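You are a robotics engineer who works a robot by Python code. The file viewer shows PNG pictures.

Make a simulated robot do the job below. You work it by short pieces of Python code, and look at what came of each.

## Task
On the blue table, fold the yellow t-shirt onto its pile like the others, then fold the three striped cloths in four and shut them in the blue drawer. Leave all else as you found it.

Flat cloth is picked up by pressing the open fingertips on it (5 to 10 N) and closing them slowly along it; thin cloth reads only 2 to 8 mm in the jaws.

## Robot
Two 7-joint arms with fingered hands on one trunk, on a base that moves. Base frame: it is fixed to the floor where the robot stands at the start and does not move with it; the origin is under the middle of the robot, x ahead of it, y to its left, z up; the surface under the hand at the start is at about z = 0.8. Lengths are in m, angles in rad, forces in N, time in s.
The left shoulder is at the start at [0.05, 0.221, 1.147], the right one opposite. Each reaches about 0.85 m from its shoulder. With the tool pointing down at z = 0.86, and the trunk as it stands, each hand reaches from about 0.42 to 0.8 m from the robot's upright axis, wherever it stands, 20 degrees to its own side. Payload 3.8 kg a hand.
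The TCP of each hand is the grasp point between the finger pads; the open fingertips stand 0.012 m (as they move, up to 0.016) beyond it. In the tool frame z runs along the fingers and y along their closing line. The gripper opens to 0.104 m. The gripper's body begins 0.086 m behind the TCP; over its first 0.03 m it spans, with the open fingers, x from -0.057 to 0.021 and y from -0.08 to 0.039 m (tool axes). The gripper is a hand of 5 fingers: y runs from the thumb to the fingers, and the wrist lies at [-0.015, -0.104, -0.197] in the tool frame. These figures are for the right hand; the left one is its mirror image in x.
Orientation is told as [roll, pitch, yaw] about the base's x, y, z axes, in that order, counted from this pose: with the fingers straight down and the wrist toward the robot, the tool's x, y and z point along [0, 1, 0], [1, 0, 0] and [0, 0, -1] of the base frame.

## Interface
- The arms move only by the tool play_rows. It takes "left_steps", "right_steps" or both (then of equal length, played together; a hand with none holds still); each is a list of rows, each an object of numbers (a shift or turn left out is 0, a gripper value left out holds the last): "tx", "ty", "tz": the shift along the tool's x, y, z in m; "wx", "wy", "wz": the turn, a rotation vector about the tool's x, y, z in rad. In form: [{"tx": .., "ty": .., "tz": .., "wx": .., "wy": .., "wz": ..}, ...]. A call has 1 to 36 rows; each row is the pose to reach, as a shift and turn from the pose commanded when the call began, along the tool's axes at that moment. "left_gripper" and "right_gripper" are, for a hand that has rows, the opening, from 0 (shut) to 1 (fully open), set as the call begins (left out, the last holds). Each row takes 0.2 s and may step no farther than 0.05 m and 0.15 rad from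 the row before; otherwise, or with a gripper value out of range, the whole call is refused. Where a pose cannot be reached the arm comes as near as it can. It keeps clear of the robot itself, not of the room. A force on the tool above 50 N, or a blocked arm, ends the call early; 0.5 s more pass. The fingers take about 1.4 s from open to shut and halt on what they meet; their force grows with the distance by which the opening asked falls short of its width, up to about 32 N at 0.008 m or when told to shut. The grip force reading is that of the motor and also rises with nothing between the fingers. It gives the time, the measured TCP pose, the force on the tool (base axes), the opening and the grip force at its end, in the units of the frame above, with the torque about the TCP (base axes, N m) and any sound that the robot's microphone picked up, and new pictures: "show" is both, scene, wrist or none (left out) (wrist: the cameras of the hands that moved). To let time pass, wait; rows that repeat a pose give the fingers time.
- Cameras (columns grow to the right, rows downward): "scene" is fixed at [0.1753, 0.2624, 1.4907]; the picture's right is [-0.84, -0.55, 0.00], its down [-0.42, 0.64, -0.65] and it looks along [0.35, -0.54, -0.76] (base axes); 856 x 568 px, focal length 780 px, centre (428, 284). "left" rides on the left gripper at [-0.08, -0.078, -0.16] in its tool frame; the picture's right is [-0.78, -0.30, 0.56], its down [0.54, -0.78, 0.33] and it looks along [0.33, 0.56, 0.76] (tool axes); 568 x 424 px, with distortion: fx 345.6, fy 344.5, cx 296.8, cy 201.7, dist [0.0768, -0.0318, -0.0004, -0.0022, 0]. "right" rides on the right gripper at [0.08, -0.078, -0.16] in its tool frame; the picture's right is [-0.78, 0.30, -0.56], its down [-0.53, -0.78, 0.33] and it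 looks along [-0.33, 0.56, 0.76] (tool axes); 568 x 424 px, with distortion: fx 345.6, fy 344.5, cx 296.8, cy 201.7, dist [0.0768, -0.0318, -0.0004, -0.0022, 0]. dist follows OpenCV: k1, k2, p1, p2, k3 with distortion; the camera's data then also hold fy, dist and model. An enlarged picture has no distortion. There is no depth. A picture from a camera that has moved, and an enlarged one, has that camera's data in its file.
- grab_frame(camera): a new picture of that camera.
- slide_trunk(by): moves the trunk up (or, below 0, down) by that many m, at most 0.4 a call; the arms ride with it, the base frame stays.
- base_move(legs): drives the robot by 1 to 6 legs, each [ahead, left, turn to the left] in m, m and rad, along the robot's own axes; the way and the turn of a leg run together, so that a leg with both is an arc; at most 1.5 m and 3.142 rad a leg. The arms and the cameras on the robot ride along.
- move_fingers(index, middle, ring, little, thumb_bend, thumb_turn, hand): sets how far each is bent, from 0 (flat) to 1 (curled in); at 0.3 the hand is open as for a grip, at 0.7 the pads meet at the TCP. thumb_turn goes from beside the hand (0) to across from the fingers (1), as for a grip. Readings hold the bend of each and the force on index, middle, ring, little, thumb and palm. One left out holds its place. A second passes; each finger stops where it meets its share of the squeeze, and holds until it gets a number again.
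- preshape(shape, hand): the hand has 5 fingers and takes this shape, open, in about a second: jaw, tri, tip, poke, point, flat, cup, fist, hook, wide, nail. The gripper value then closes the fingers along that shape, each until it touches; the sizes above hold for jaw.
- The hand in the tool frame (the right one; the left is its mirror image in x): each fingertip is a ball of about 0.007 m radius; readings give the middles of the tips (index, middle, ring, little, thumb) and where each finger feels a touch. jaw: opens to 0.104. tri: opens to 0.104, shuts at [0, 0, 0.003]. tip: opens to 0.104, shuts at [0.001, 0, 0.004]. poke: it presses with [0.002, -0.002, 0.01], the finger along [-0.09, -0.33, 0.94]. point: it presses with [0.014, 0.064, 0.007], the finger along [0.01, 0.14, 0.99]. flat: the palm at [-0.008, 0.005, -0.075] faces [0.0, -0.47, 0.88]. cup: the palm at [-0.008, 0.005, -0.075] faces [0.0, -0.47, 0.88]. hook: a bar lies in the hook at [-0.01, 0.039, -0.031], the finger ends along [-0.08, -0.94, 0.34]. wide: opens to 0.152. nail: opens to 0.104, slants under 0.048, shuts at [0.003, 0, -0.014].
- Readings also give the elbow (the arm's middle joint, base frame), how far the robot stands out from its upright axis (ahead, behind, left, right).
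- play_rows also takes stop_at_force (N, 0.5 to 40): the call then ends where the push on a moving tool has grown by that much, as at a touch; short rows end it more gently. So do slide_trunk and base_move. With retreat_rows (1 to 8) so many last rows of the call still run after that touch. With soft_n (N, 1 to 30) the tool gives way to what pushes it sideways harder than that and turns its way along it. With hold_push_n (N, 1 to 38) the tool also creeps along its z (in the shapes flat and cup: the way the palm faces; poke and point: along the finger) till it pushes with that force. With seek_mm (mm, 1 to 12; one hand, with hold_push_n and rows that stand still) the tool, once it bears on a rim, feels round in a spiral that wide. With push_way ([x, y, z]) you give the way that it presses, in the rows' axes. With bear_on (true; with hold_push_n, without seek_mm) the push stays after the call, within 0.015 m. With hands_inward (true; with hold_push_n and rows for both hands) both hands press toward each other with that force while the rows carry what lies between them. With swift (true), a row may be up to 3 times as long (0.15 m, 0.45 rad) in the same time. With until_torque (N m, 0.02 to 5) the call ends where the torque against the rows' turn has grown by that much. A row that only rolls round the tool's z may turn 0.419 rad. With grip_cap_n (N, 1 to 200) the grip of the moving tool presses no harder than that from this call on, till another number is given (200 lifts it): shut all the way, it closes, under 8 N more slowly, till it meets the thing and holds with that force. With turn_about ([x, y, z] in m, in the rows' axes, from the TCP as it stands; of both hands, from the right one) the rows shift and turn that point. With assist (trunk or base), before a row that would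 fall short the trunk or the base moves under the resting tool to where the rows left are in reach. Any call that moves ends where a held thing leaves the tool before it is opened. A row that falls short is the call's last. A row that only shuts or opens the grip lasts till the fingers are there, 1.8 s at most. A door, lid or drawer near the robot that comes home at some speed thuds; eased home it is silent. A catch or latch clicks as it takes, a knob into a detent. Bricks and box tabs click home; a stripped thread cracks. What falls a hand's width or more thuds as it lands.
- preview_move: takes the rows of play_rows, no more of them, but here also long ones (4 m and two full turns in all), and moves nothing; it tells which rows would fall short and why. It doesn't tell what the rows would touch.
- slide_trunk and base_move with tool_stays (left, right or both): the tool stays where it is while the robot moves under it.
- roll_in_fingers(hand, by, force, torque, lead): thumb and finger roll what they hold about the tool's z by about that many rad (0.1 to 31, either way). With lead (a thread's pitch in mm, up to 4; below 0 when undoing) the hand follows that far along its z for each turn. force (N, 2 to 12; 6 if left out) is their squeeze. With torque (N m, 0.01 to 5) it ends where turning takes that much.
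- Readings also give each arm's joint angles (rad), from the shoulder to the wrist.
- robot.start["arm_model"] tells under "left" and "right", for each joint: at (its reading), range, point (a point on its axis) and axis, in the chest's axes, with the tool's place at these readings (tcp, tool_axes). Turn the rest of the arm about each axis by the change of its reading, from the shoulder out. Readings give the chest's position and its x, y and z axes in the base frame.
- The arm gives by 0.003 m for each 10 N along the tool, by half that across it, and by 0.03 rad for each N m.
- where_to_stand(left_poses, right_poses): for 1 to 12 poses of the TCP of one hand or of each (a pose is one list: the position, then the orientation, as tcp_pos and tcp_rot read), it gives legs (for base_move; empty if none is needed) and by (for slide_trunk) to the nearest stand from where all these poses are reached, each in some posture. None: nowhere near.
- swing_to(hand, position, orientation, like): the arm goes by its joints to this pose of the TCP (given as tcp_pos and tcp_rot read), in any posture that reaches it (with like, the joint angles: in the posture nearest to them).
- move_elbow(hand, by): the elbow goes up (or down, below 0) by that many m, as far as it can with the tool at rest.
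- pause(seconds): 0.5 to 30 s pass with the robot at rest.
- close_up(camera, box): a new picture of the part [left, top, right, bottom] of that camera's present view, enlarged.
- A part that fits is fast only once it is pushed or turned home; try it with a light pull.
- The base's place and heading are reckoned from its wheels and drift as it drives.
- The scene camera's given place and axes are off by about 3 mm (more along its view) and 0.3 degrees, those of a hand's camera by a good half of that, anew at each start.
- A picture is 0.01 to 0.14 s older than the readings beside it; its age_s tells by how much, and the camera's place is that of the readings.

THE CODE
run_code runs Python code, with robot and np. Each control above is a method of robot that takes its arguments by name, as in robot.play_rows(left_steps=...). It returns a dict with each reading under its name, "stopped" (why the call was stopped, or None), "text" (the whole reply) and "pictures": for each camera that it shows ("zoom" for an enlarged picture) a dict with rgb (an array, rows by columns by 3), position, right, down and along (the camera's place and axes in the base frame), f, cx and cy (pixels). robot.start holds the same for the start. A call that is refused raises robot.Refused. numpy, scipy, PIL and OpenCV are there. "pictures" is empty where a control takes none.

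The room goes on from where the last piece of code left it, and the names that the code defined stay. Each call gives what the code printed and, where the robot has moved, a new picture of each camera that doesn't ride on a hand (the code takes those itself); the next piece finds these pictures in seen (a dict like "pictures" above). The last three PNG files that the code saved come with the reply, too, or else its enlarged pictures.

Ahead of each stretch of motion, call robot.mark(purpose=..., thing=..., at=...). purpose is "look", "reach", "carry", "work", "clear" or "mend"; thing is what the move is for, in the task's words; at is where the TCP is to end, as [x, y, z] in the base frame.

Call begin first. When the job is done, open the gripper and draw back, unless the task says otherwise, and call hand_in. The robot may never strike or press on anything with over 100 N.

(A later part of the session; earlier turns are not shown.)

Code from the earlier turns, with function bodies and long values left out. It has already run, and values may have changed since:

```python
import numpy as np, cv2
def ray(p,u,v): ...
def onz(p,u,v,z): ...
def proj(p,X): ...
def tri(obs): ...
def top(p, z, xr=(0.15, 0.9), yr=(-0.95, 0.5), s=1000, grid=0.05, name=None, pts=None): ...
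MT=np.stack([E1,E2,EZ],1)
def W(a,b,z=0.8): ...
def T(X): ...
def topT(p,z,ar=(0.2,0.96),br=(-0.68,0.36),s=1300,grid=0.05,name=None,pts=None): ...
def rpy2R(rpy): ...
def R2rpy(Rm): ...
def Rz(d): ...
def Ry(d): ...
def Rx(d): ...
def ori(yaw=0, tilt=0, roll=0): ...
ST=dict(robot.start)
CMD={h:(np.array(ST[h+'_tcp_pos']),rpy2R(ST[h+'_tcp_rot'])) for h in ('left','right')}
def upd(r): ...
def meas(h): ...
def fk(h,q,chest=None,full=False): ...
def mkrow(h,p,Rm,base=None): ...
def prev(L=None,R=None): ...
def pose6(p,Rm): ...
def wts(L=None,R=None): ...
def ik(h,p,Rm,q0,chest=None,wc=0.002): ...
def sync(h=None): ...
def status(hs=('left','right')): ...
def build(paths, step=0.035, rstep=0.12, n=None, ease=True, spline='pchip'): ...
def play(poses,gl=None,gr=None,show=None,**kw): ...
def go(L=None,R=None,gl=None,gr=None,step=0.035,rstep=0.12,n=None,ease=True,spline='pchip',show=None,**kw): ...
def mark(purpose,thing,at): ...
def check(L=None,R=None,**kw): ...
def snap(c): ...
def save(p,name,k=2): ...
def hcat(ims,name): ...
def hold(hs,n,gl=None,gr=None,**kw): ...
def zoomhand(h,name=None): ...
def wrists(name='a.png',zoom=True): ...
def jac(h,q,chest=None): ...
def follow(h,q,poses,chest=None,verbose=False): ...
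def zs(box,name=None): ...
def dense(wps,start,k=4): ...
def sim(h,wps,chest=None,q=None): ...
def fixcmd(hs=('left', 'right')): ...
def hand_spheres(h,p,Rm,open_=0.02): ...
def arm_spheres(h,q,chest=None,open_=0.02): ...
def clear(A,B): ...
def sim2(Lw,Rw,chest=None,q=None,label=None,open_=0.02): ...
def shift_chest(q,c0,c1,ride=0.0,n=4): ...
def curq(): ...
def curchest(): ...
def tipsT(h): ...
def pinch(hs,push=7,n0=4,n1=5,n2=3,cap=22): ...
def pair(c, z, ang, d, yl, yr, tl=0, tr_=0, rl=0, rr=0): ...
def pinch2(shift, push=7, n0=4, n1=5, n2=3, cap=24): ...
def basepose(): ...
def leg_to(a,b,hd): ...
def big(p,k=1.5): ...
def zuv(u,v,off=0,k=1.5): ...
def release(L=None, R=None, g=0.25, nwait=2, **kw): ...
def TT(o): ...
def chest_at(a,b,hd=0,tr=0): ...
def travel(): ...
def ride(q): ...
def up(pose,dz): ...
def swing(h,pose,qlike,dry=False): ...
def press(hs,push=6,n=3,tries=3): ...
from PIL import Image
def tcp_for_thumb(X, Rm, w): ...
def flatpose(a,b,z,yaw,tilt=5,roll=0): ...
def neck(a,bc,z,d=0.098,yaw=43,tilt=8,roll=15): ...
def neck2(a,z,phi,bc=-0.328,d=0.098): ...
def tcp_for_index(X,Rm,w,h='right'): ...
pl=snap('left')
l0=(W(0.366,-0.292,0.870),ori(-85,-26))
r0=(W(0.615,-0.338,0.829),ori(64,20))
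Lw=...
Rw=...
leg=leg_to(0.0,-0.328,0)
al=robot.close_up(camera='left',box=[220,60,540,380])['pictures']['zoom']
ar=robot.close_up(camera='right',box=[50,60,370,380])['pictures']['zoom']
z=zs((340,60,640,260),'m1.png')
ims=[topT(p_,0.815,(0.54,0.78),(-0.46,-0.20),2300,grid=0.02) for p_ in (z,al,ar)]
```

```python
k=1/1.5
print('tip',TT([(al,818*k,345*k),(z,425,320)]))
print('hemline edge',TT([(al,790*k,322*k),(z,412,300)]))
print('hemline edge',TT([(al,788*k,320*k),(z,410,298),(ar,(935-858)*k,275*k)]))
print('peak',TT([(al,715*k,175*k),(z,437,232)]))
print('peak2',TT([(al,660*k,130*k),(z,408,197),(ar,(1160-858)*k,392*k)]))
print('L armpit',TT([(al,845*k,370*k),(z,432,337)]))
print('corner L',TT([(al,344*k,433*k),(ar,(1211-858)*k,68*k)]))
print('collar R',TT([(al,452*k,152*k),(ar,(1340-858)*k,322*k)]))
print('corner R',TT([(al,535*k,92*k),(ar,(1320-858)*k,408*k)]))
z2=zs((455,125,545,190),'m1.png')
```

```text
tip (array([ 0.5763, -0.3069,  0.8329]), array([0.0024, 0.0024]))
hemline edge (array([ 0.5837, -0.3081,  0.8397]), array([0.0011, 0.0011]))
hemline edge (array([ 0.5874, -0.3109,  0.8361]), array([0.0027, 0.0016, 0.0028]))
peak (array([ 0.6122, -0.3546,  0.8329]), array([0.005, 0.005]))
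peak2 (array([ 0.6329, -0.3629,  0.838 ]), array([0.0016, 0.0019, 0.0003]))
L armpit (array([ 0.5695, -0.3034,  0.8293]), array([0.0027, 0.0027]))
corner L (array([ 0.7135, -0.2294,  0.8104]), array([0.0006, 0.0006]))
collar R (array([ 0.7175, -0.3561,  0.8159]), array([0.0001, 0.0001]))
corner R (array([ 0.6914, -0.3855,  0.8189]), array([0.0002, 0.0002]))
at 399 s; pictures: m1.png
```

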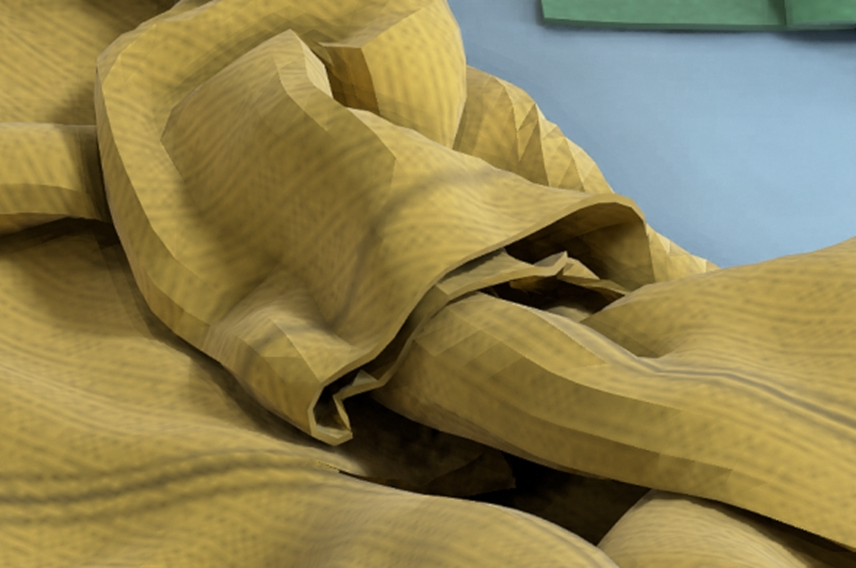

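```python
Rc=ori(-88,40)
p0=tcp_for_thumb((0.595,-0.272,0.84),Rc,0.025); p1=tcp_for_thumb((0.593,-0.292,0.8215),Rc,0.025); p2=tcp_for_thumb((0.592,-0.310,0.821),Rc,0.025)
Lw=[(W(0.63,-0.245,0.895),ori(-68,25)),(p0,Rc),(p1,Rc)]
Rr=(W(0.68,-0.435,0.915),ori(40,4))
sim2(Lw+[(p2,Rc)],[Rr]*4,open_=0.025)
mark('reach','yellow t-shirt, right sleeve',p2)
go(L=Lw,R=[Rr]*3,step=0.028,rstep=0.14)
go(L=[(p2,Rc)],step=0.012)
b0=robot.close_up(camera='left',box=[220,170,420,330])['pictures']['zoom']
tgt=(W(0.591,-0.319,0.830),ori(-88,34))
rows=build({'left':[tgt]},n=3,ease=False)
play({'left':rows['left']+[tgt]*3},gl=0,grip_cap_n=13)
status(['left']); print(ST['left_fingertips'])
b1=robot.close_up(camera='left',box=[220,170,420,330])['pictures']['zoom']
b3=robot.close_up(camera='right',box=[0,100,240,290])['pictures']['zoom']
hcat([b0['rgb'],b1['rgb'],b3['rgb']],'a.png')
```

```text
l: err 0.000@1 marg 0.70 j6@1 elb [ 0.28 -0.02  0.9 ] | r: err 0.000@0 marg 0.79 j6@0 elb [ 0.33 -0.66  1.  ] |  clear (0.091, 4, 0) @ 3
left T [ 0.5906 -0.3191  0.8307] cmd [ 0.591 -0.319  0.83 ] yaw/tilt/roll [-88.   34.2   0. ] F [0.4 0.6 0.6] w 0.0 gf 11.7 ff [0.0, 0.0, 0.0, 0.1, 0.0, 0.0] q [1.014, 0.326, -0.574, 1.164, 1.787, -1.271, -1.269]
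t 404.1 stopped None base [-0.0035 -0.3249] 0.15 chest [ 0.0298 -0.325   1.0897] bow 12.6 [-0.166, 0.29]
[[-0.0072, 0.0047, 0.0053], [0.0127, 0.0022, 0.0058], [0.0276, 0.0004, -0.0004], [0.0425, 0.0015, -0.0114], [0.0004, -0.0109, 0.0054]]
at 405 s; pictures: scene, a.png
```

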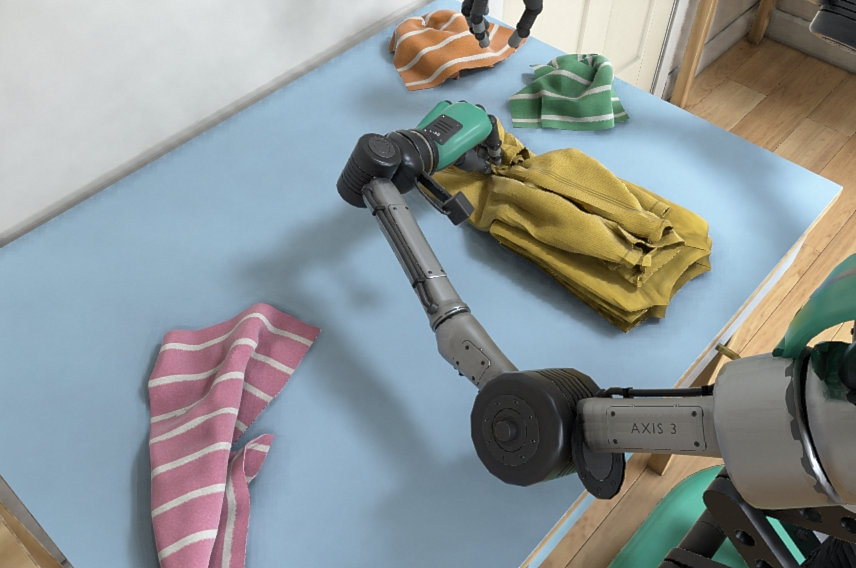

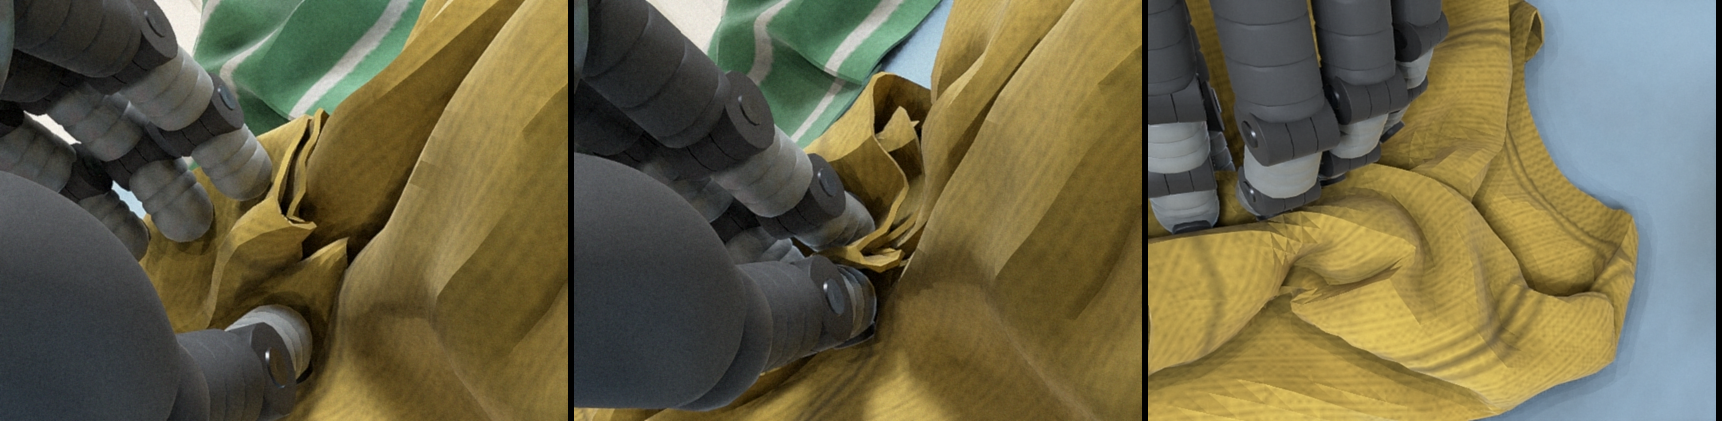

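```python
mark('work','yellow t-shirt, right sleeve',W(0.632,-0.262,0.83))
go(L=[(W(0.596,-0.314,0.85),ori(-86,32)),(W(0.607,-0.305,0.868),ori(-82,28))],step=0.015)
status(['left'])
b1=robot.close_up(camera='left',box=[200,140,480,400])['pictures']['zoom']
z2=zs((440,100,580,200))
hcat([b1['rgb'],z2['rgb']],'a.png')
```

```text
left T [ 0.6063 -0.305   0.8686] cmd [ 0.607 -0.305  0.868] yaw/tilt/roll [-82.3  27.9  -0.1] F [0.1 0.2 0. ] w 0.0 gf 13.1 ff [0.0, 0.1, 0.0, 0.0, 0.0, 0.0] q [1.101, 0.396, -0.628, 1.262, 1.703, -1.22, -1.049]
t 406.0 stopped None base [-0.0035 -0.3249] 0.15 chest [ 0.0299 -0.325   1.0895] bow 12.7 [-0.166, 0.29]
at 406 s; pictures: scene, a.png
```

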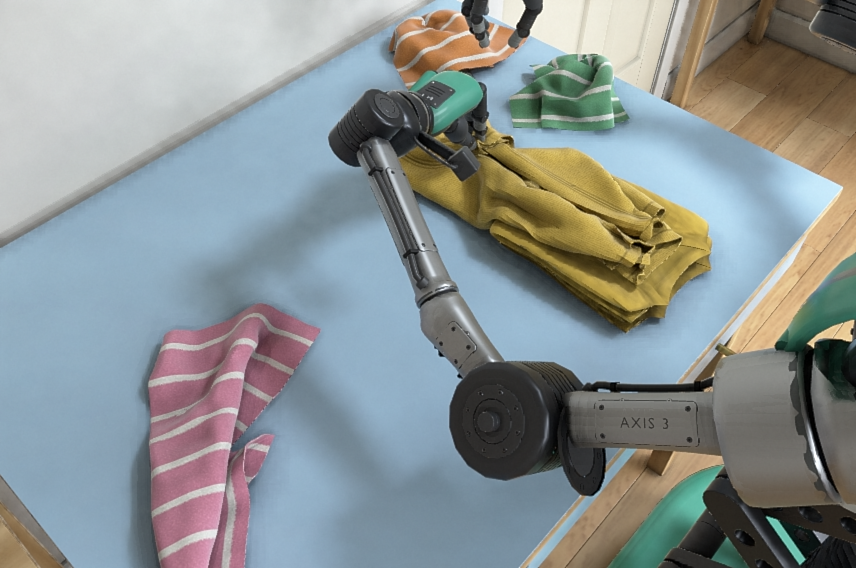

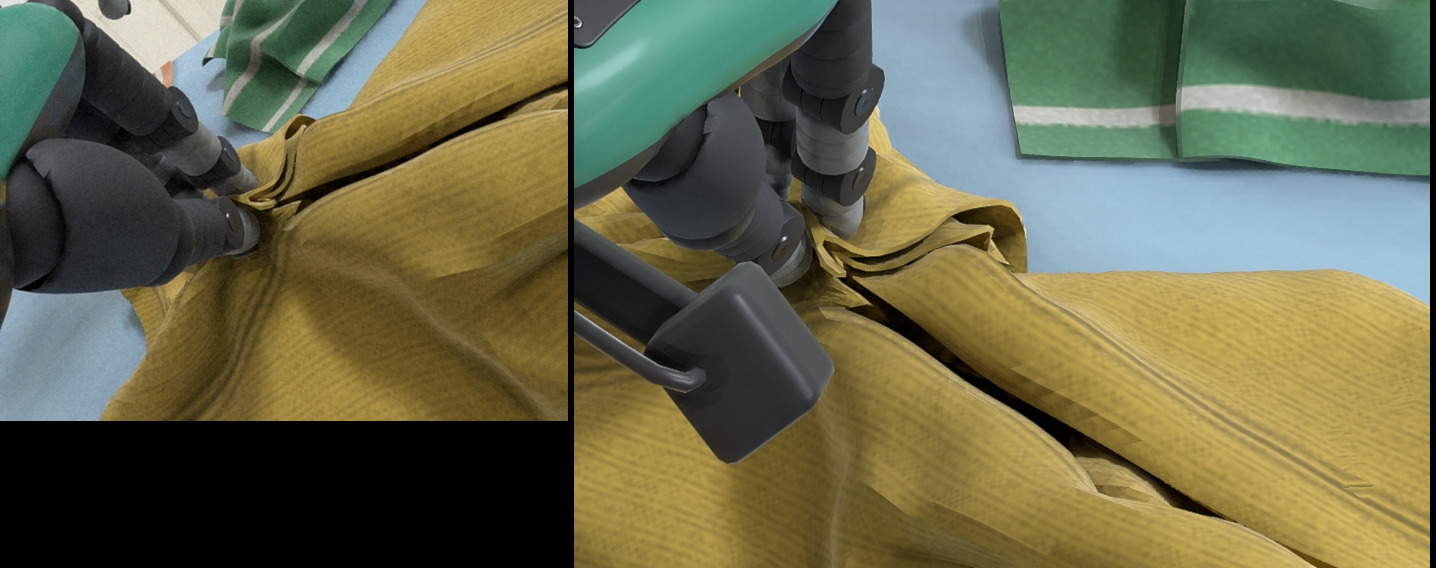

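```python
l0=(W(0.594,-0.318,0.829),ori(-86,32))
mark('mend','yellow t-shirt, right sleeve',l0[0])
go(L=[(W(0.598,-0.314,0.848),ori(-84,30)),l0],step=0.02)
RL=ori(-38,3); RR=ori(38,3)
Lw=[l0,(W(0.596,-0.298,0.842),ori(-84,31)),(W(0.635,-0.26,0.885),ori(-62,16)),(W(0.692,-0.243,0.868),RL)]
Rw=[CMD['right'],CMD['right'],(W(0.682,-0.42,0.905),ori(39,4)),(W(0.68,-0.395,0.868),RR)]
sim2(Lw,Rw,open_=0.036)
mark('reach','yellow t-shirt, shoulder corners',W(0.692,-0.243,0.815))
release(L=Lw,R=Rw,g=0.34,nwait=3,step=0.03,rstep=0.14)
status()
al=robot.close_up(camera='left',box=[220,80,540,380])['pictures']['zoom']
ar=robot.close_up(camera='right',box=[50,80,370,380])['pictures']['zoom']
ims=[]
for h,p_ in (('left',al),('right',ar)):
    im=p_['rgb'].copy()
    for X in tipsT(h)[[0,1,2,4]]:
        uv=proj(p_,W(X[0],X[1],0.812)); cv2.circle(im,(int(uv[0]),int(uv[1])),4,(255,0,0),1)
    ims.append(cv2.resize(im,None,fx=1.5,fy=1.5,interpolation=cv2.INTER_CUBIC))
hcat(ims,'m3.png')
hcat([topT(p_,0.815,(0.54,0.78),(-0.46,-0.20),2300,grid=0.02) for p_ in (al,ar)],'m2.png')
```

```text
l: err 0.000@3 marg 0.75 j2@0 elb [ 0.29 -0.02  0.9 ] | r: err 0.000@3 marg 0.79 j6@0 elb [ 0.33 -0.65  0.98] |  clear (0.069, 3, 3) @ 3
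left T [ 0.6918 -0.2431  0.869 ] cmd [ 0.692 -0.243  0.868] yaw/tilt/roll [-38.1   3.1   0.2] F [1.  0.1 0.4] w 0.0346 gf 0.0 ff [0.0, 0.0, 0.0, 0.0, 0.1, 0.0] q [1.351, 0.393, -0.86, 1.201, 1.044, -1.171, -0.103]
right T [ 0.6794 -0.3952  0.8681] cmd [ 0.68  -0.395  0.868] yaw/tilt/roll [38.   3.3  0. ] F [-0.8 -0.2  0.1] w 0.0346 gf 0.1 ff [0.1, 0.0, 0.0, 0.1, 0.0, 0.0] q [1.36, 0.445, -0.929, 1.285, 1.07, -1.148, -0.024]
t 411.0 stopped None base [-0.0035 -0.3249] 0.15 chest [ 0.0298 -0.325   1.0898] bow 12.6 [-0.166, 0.29]
at 411 s; pictures: scene, m3.png, m2.png
```

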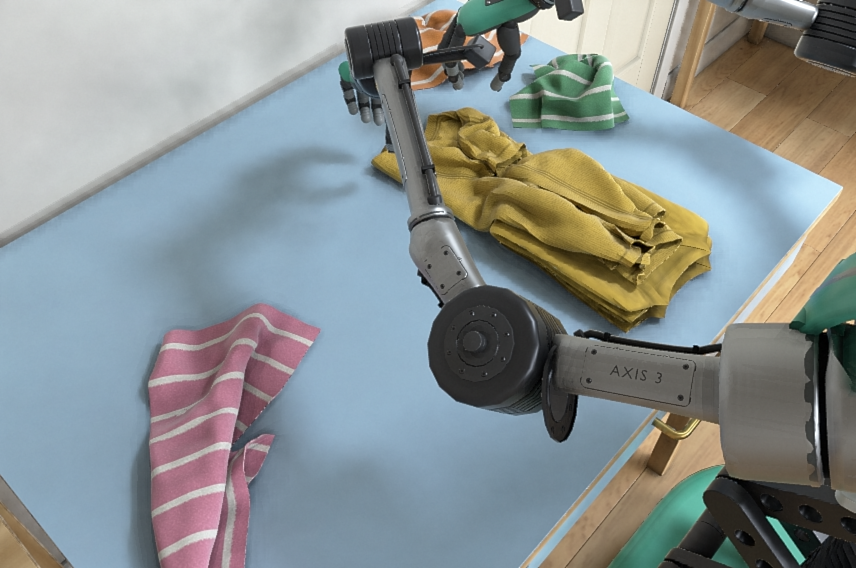

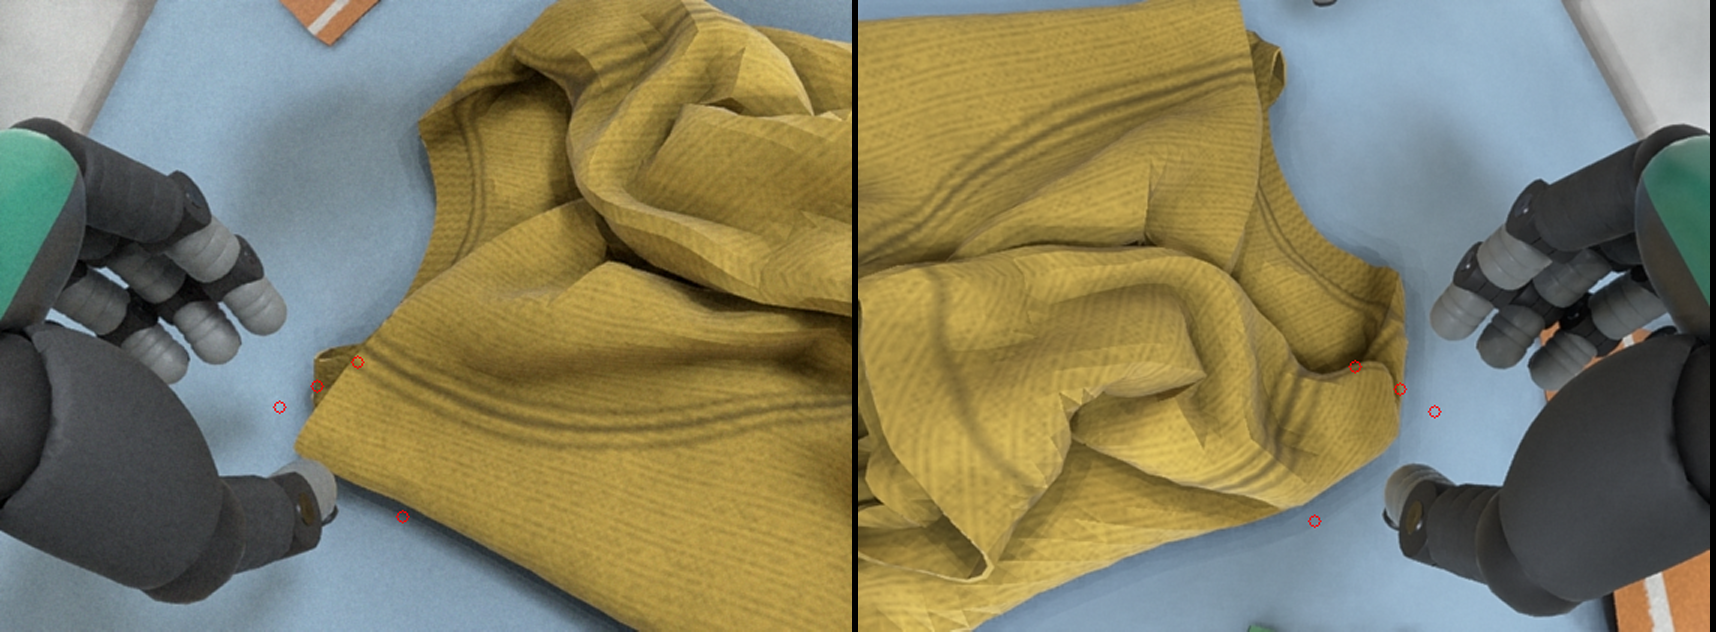

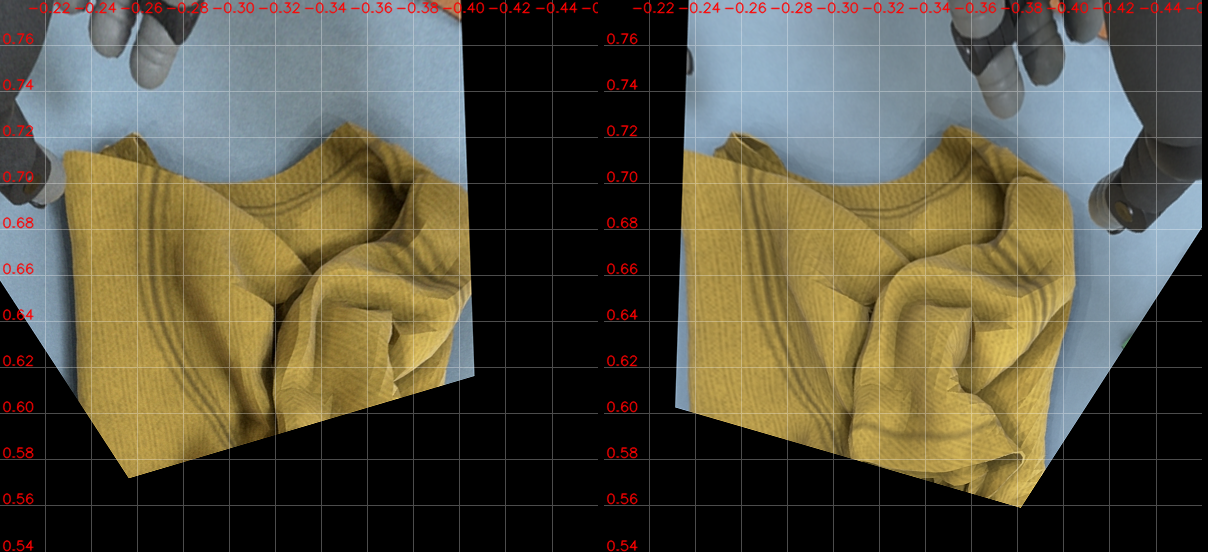

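```python
RL=ori(-34,3,-3); RR=ori(33,3,3)
Lw=[(W(0.699,-0.248,0.838),RL),(W(0.701,-0.249,0.816),RL)]; Rw=[(W(0.688,-0.386,0.838),RR),(W(0.690,-0.383,0.816),RR)]
sim2(Lw,Rw,open_=0.036)
go(L=Lw,R=Rw,step=0.018)
hold(['left','right'],4,hold_push_n=7); status()
if min(ST['left_wrist_force'][2],ST['right_wrist_force'][2])<5:
    hold(['left','right'],3,hold_push_n=7); status()
pinch2({'left':-0.003,'right':-0.003},push=7,n0=0,cap=18)
print(ST['left_fingertips'],ST['right_fingertips'])
wrists('a.png',True)
```

```text
l: err 0.000@0 marg 0.75 j2@1 elb [ 0.32 -0.03  0.96] | r: err 0.000@0 marg 0.78 j2@1 elb [ 0.33 -0.63  0.97] |  clear (0.055, 11, 11) @ 1
left T [ 0.7001 -0.2495  0.8137] cmd [ 0.7001 -0.2495  0.8137] yaw/tilt/roll [-34.    3.1  -3. ] F [0.3 1.2 6.5] w 0.0357 gf 0.2 ff [0.0, 0.0, 0.0, 0.0, 0.1, 0.0] q [1.285, 0.34, -0.864, 1.091, 1.012, -1.063, -0.089]
right T [ 0.6891 -0.3826  0.8109] cmd [ 0.6891 -0.3826  0.8109] yaw/tilt/roll [32.9  3.2  3. ] F [-1.2 -1.4  7.1] w 0.035 gf 0.0 ff [0.0, 0.0, 0.1, 0.1, 0.0, 0.1] q [1.29, 0.377, -0.946, 1.173, 1.004, -1.038, 0.035]
t 413.6 stopped None base [-0.0035 -0.3249] 0.15 chest [ 0.028  -0.3251  1.09  ] bow 12.5 [-0.166, 0.29]
  widths [0.0027, 0.0]
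left T [ 0.6976 -0.2485  0.8136] cmd [ 0.6976 -0.2485  0.8136] yaw/tilt/roll [-33.9   3.4  -3.1] F [-0.4 -0.9  5.3] w 0.0 gf 18.1 ff [0.0, 0.0, 0.0, 0.0, 0.0, 0.0] q [1.274, 0.353, -0.862, 1.112, 1.011, -1.061, -0.08]
right T [ 0.6863 -0.3824  0.811 ] cmd [ 0.6863 -0.3824  0.811 ] yaw/tilt/roll [32.9  3.4  3.1] F [-1.8  0.6  6.1] w 0.0 gf 17.9 ff [0.0, 0.0, 0.0, 0.1, 0.1, 0.0] q [1.281, 0.387, -0.944, 1.194, 1.0, -1.038, 0.044]
t 416.3 stopped None base [-0.0035 -0.3249] 0.15 chest [ 0.0281 -0.325   1.0899] bow 12.5 [-0.166, 0.29]
[[-0.0048, 0.0055, 0.0044], [0.0114, 0.0044, 0.005], [0.0273, -0.0011, -0.0003], [0.0432, 0.002, -0.0117], [0.0, -0.01, 0.0027]] [[0.0025, 0.0053, 0.0049], [-0.0111, 0.0054, 0.0042], [-0.0278, 0.0002, -0.0008], [-0.0435, 0.0024, -0.0119], [-0.0019, -0.0098, 0.0043]]
at 417 s; pictures: scene, a.png
```

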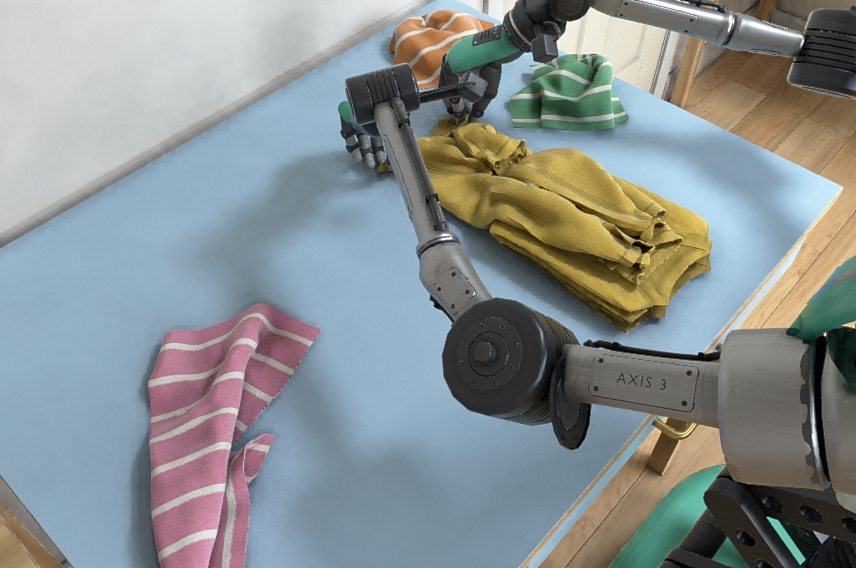

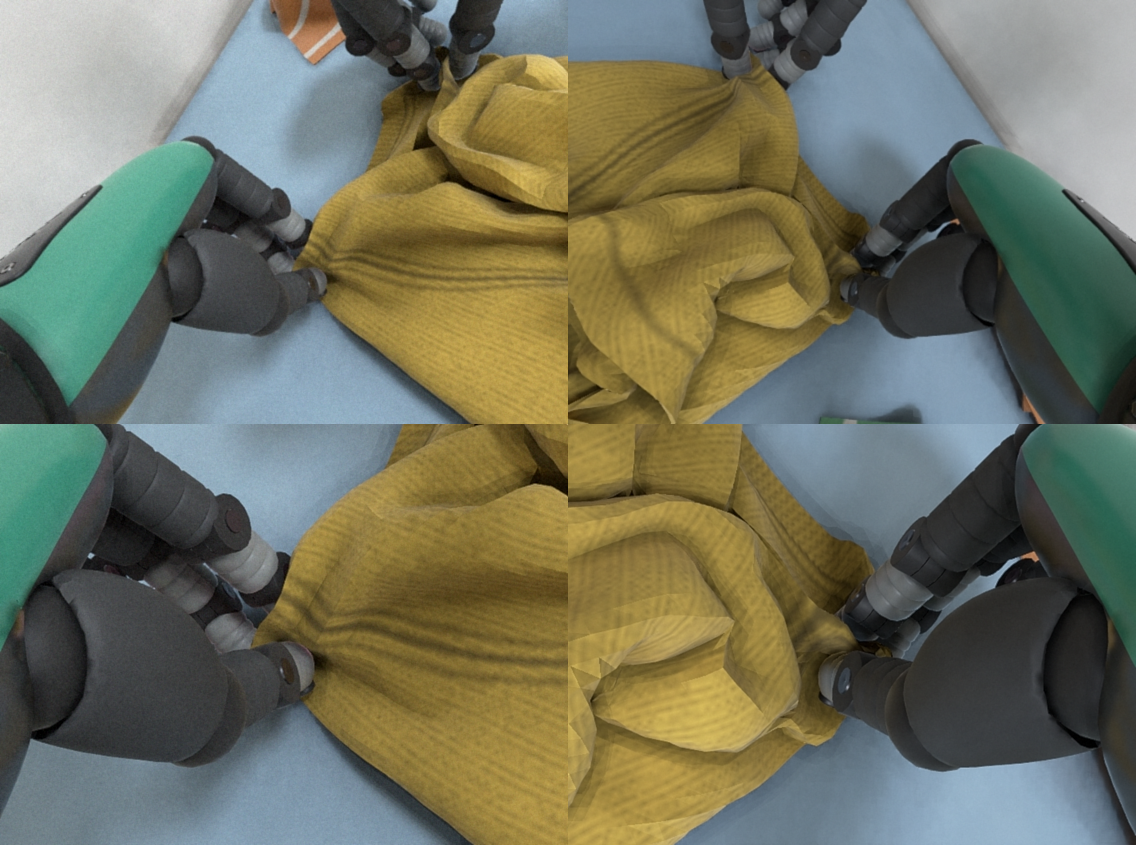

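```python
def neck3(a,z,phi,bc=-0.326,d=0.139,da=0.008,yaw=36,roll=5):
    Q=MT@Ry(-phi)@MT.T
    return (W(a+da/2,bc+d/2,z),Q@ori(-yaw,3,-roll)),(W(a-da/2,bc-d/2,z),Q@ori(yaw,3,roll))
A=[neck3(0.692,0.85,0,-0.316,0.135,0.011,34,3),neck3(0.68,0.915,4,-0.318,0.137),neck3(0.638,0.972,10,-0.322),neck3(0.58,0.992,18)]
B=[neck3(0.45,0.992,18),neck3(0.412,0.965,32),neck3(0.392,0.93,40)]
q2=sim2([x[0] for x in A],[x[1] for x in A],open_=0.0)
sim2([x[0] for x in B],[x[1] for x in B],chest=chest_at(-0.135,-0.325,0,-0.06),q=q2,open_=0.025)
mark('work','yellow t-shirt, last fold',W(0.39,-0.326,0.92))
go(L=[x[0] for x in A],R=[x[1] for x in A],step=0.028)
status()
wrists('a.png',False)
```

```text
l: err 0.000@2 marg 0.57 j4@3 elb [ 0.33 -0.02  0.97] | r: err 0.000@2 marg 0.53 j4@3 elb [ 0.33 -0.63  0.98] |  clear (0.058, 11, 11) @ 0
 l: err 0.000@1 marg 0.15 j4@2 elb [0.07 0.11 0.93] | r: err 0.000@1 marg 0.12 j4@2 elb [ 0.07 -0.77  0.95] |  clear (0.067, 3, 3) @ 0
left T [ 0.5839 -0.258   0.9922] cmd [ 0.584  -0.2565  0.992 ] yaw/tilt/roll [-38.1  17.3   6.1] F [ 0.7 -0.2 -0.2] w 0.0 gf 18.0 ff [0.0, 0.1, 0.1, 0.1, 0.1, 0.0] q [1.262, 0.656, -0.74, 1.95, 0.913, -1.278, 0.286]
right T [ 0.5766 -0.3944  0.9923] cmd [ 0.576  -0.3955  0.992 ] yaw/tilt/roll [38.3 17.2 -6. ] F [-0.1  0.3  0.6] w 0.0 gf 17.7 ff [0.0, 0.0, 0.0, 0.0, 0.0, 0.0] q [1.295, 0.728, -0.785, 1.986, 0.955, -1.244, 0.328]
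t 419.6 stopped None base [-0.0034 -0.3249] 0.15 chest [ 0.0301 -0.325   1.0897] bow 12.6 [-0.166, 0.29]
at 420 s; pictures: scene, a.png
```

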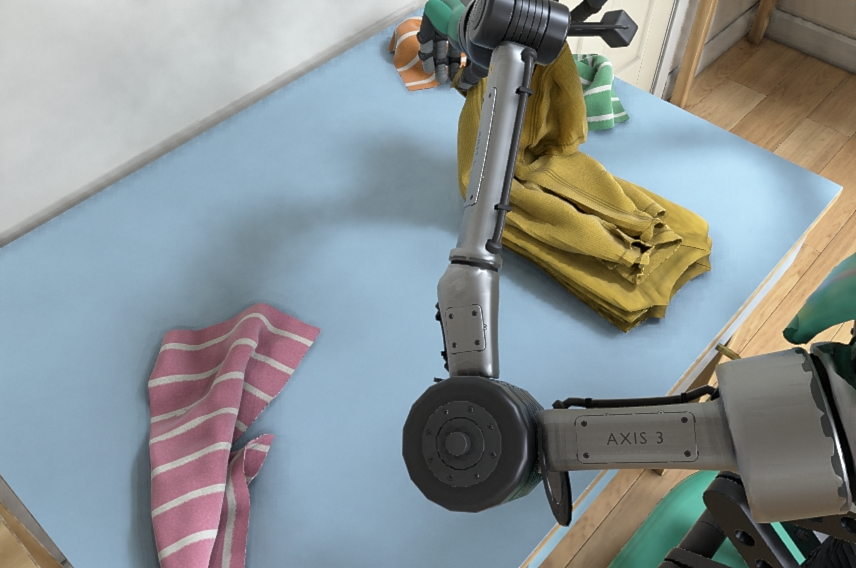

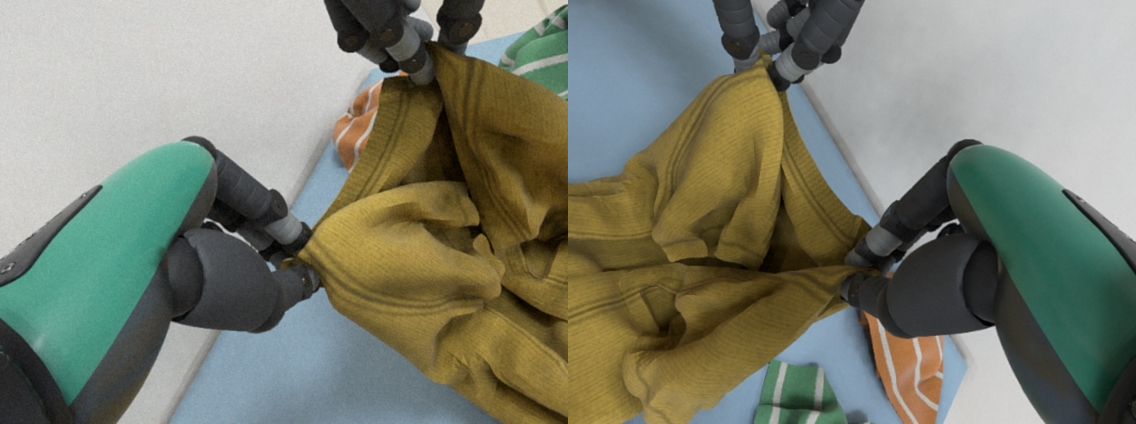

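```python
status()
print(basepose(), travel())
p=snap('scene')
Image.fromarray(p['rgb']).save('s_now1.png')
```

```text
left T [ 0.5839 -0.258   0.9922] cmd [ 0.584  -0.2565  0.992 ] yaw/tilt/roll [-38.1  17.3   6.1] F [ 0.7 -0.2 -0.2] w 0.0 gf 18.0 ff [0.0, 0.1, 0.1, 0.1, 0.1, 0.0] q [1.262, 0.656, -0.74, 1.95, 0.913, -1.278, 0.286]
right T [ 0.5766 -0.3944  0.9923] cmd [ 0.576  -0.3955  0.992 ] yaw/tilt/roll [38.3 17.2 -6. ] F [-0.1  0.3  0.6] w 0.0 gf 17.7 ff [0.0, 0.0, 0.0, 0.0, 0.0, 0.0] q [1.295, 0.728, -0.785, 1.986, 0.955, -1.244, 0.328]
t 419.6 stopped None base [-0.0034 -0.3249] 0.15 chest [ 0.0301 -0.325   1.0897] bow 12.6 [-0.166, 0.29]
(np.float64(-0.003448435482151345), np.float64(-0.3248744962177324), np.float64(0.1534921598544994)) -0.059
at 420 s; pictures: s_now1.png
```

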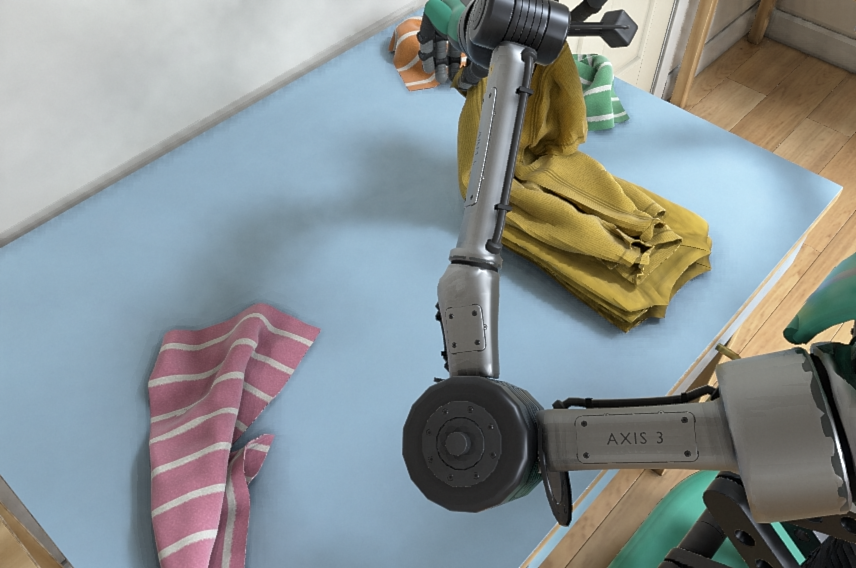

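```python
wrists('w_now1.png')
```

```text
at 420 s; pictures: w_now1.png
```

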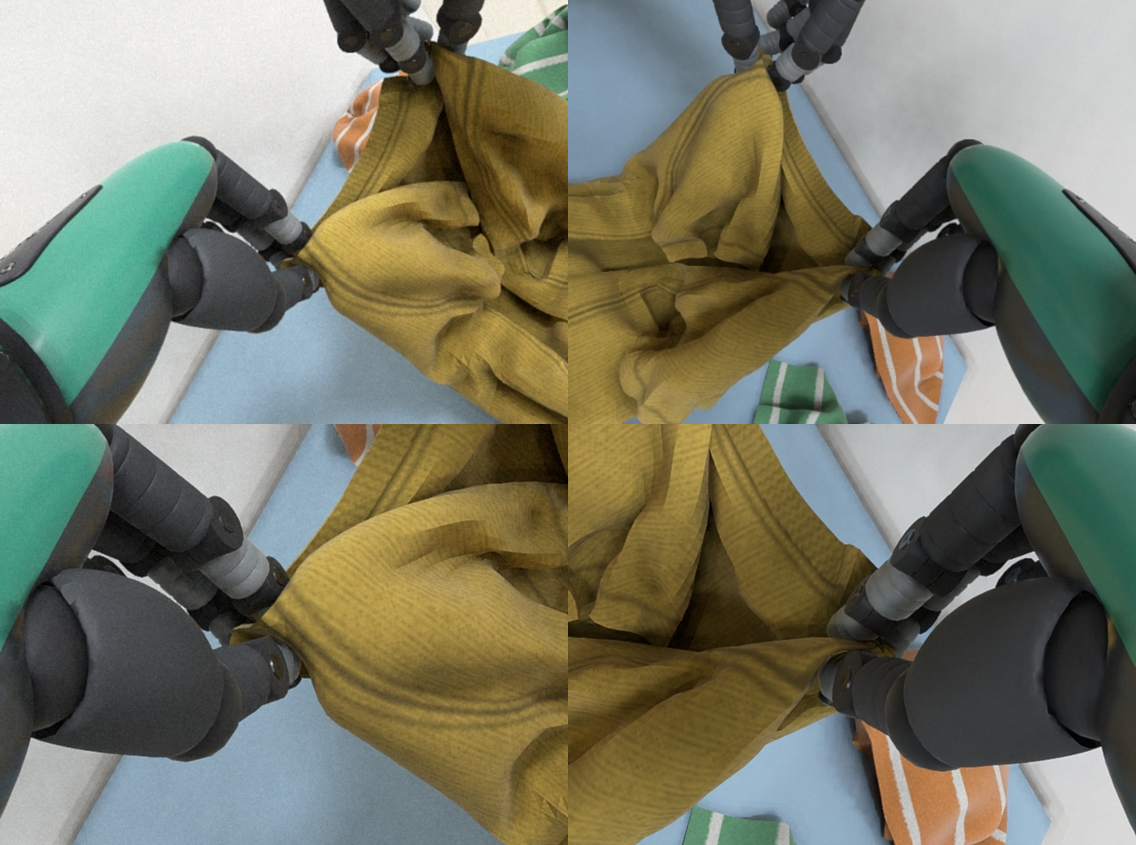

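```python
B=[neck3(0.412,0.965,32), neck3(0.392,0.93,40)]
ch=chest_at(-0.15,-0.325,0,-0.059)
sim2([b[0] for b in B]+[neck3(0.375,0.905,42)[0]],[b[1] for b in B]+[neck3(0.375,0.905,42)[1]],ch,curq(),'B')
mark('work','yellow t-shirt: last fold onto its pile',B[-1][1][0])
upd(robot.base_move(legs=[leg_to(-0.15,-0.325,0)])); sync()
go(L=[b[0] for b in B],R=[b[1] for b in B],step=0.025)
status()
wrists('w_f1.png',zoom=False)
p=zs((440,100,790,360),'z_f1.png')
```

```text
B l: err 0.000@0 marg 0.16 j4@2 elb [0.03 0.11 0.91] | r: err 0.000@0 marg 0.13 j4@2 elb [ 0.03 -0.77  0.93] |  clear (0.069, 3, 3) @ 0
left T [ 0.3953 -0.257   0.931 ] cmd [ 0.396  -0.2565  0.93  ] yaw/tilt/roll [-45.1  34.3  22.1] F [ 0.8 -1.  -0.2] w 0.0 gf 17.6 ff [0.0, 0.0, 0.0, 0.1, 0.0, 0.0] q [0.829, 0.845, -0.756, 2.302, 0.295, -0.899, 0.463]
right T [ 0.3873 -0.3955  0.9307] cmd [ 0.388  -0.3955  0.93  ] yaw/tilt/roll [ 45.1  34.1 -22.2] F [0.8 0.3 1.9] w 0.0 gf 18.2 ff [0.0, 0.1, 0.0, 0.1, 0.0, 0.0] q [0.86, 0.932, -0.799, 2.346, 0.274, -0.89, 0.552]
t 424.2 stopped None base [-0.1553 -0.3258] 0.44 chest [-0.1183 -0.325   1.0897] bow 12.6 [-0.166, 0.29]
at 425 s; pictures: scene, w_f1.png, z_f1.png
```

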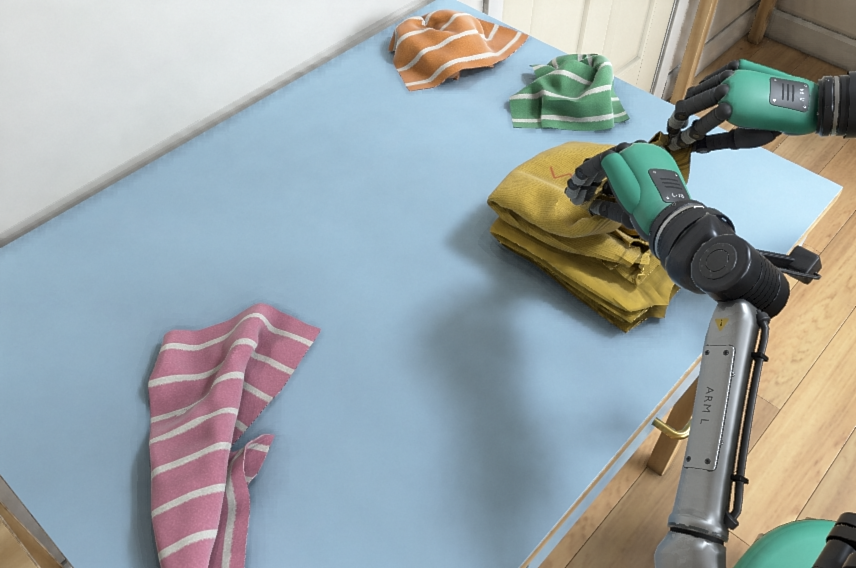

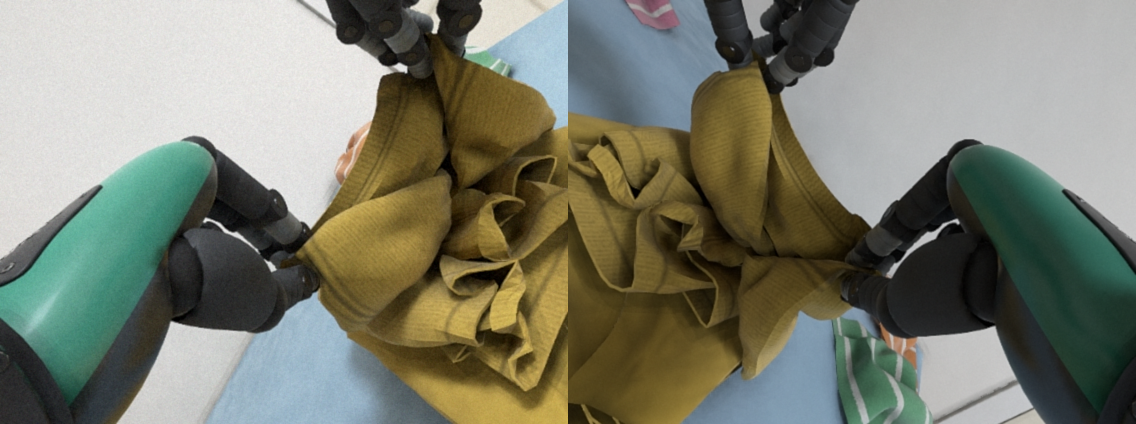

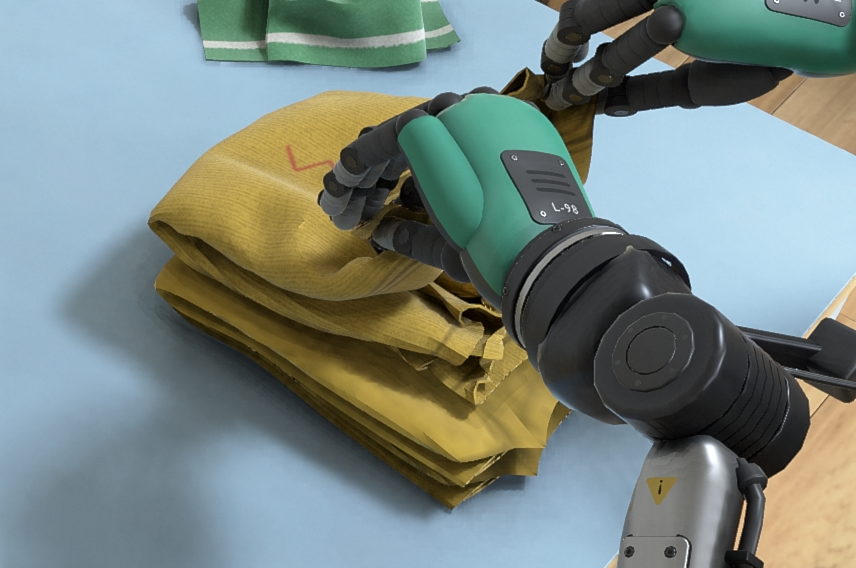

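```python
for nm,(u,v) in dict(fl=(148,222),fm=(215,150),fr=(325,92),pile=(155,287),hemL=(475,405)).items():
    print(nm,[T(onz(p,u,v,z)).round(3).tolist() for z in (0.82,0.84,0.855,0.87,0.885)])
ps=snap('scene')
hcat([topT(ps,0.86,(0.25,0.6),(-0.5,-0.15),1600),topT(ps,0.88,(0.25,0.6),(-0.5,-0.15),1600)],'t_f1.png')
```

```text
fl [[0.551, -0.278, 0.82], [0.539, -0.261, 0.84], [0.529, -0.248, 0.855], [0.52, -0.236, 0.87], [0.511, -0.223, 0.885]]
fm [[0.562, -0.351, 0.82], [0.549, -0.332, 0.84], [0.539, -0.318, 0.855], [0.529, -0.304, 0.87], [0.52, -0.289, 0.885]]
fr [[0.545, -0.438, 0.82], [0.533, -0.417, 0.84], [0.524, -0.401, 0.855], [0.514, -0.384, 0.87], [0.505, -0.368, 0.885]]
pile [[0.516, -0.241, 0.82], [0.504, -0.225, 0.84], [0.496, -0.213, 0.855], [0.487, -0.202, 0.87], [0.478, -0.19, 0.885]]
hemL [[0.341, -0.288, 0.82], [0.334, -0.27, 0.84], [0.33, -0.258, 0.855], [0.325, -0.245, 0.87], [0.32, -0.232, 0.885]]
at 425 s; pictures: t_f1.png
```

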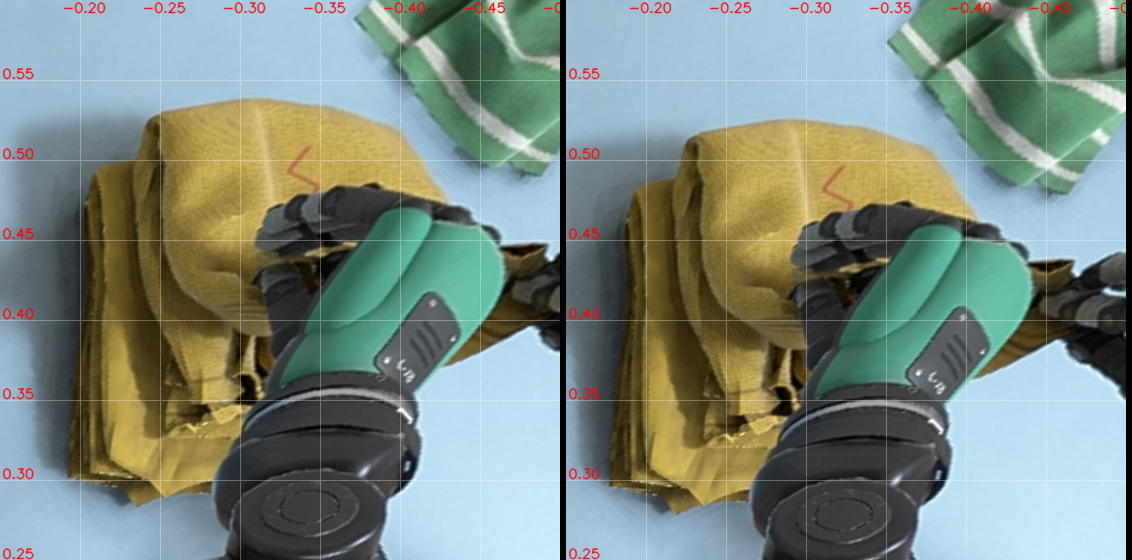

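```python
C=neck3(0.368,0.898,46)
sim2([C[0]],[C[1]],curchest(),curq(),'C')
mark('work','yellow t-shirt: lay the shoulders on the hem',C[1][0])
go(L=[C[0]],R=[C[1]],step=0.015)
status()
wrists('w_f2.png',zoom=False)
p=zs((440,100,790,360),'z_f2.png')
```

```text
C l: err 0.000@0 marg 0.15 j4@0 elb [0.01 0.11 0.9 ] | r: err 0.000@0 marg 0.11 j4@0 elb [ 0.02 -0.77  0.92] |  clear (0.069, 3, 3) @ 0
left T [ 0.3715 -0.2562  0.8986] cmd [ 0.372  -0.2565  0.898 ] yaw/tilt/roll [-48.1  38.2  27.4] F [ 0.9 -0.3  0.3] w 0.0 gf 17.9 ff [0.0, 0.1, 0.0, 0.0, 0.1, 0.0] q [0.606, 0.874, -0.744, 2.367, -0.016, -0.778, 0.552]
right T [ 0.3636 -0.3951  0.8989] cmd [ 0.364  -0.3955  0.898 ] yaw/tilt/roll [ 48.3  38.1 -27.3] F [0.9 0.8 1.9] w 0.0 gf 17.8 ff [0.0, 0.1, 0.0, 0.0, 0.0, 0.0] q [0.637, 0.958, -0.791, 2.407, -0.061, -0.791, 0.66]
t 426.3 stopped None base [-0.1553 -0.3258] 0.44 chest [-0.1183 -0.325   1.0897] bow 12.6 [-0.166, 0.29]
at 427 s; pictures: scene, w_f2.png, z_f2.png
```

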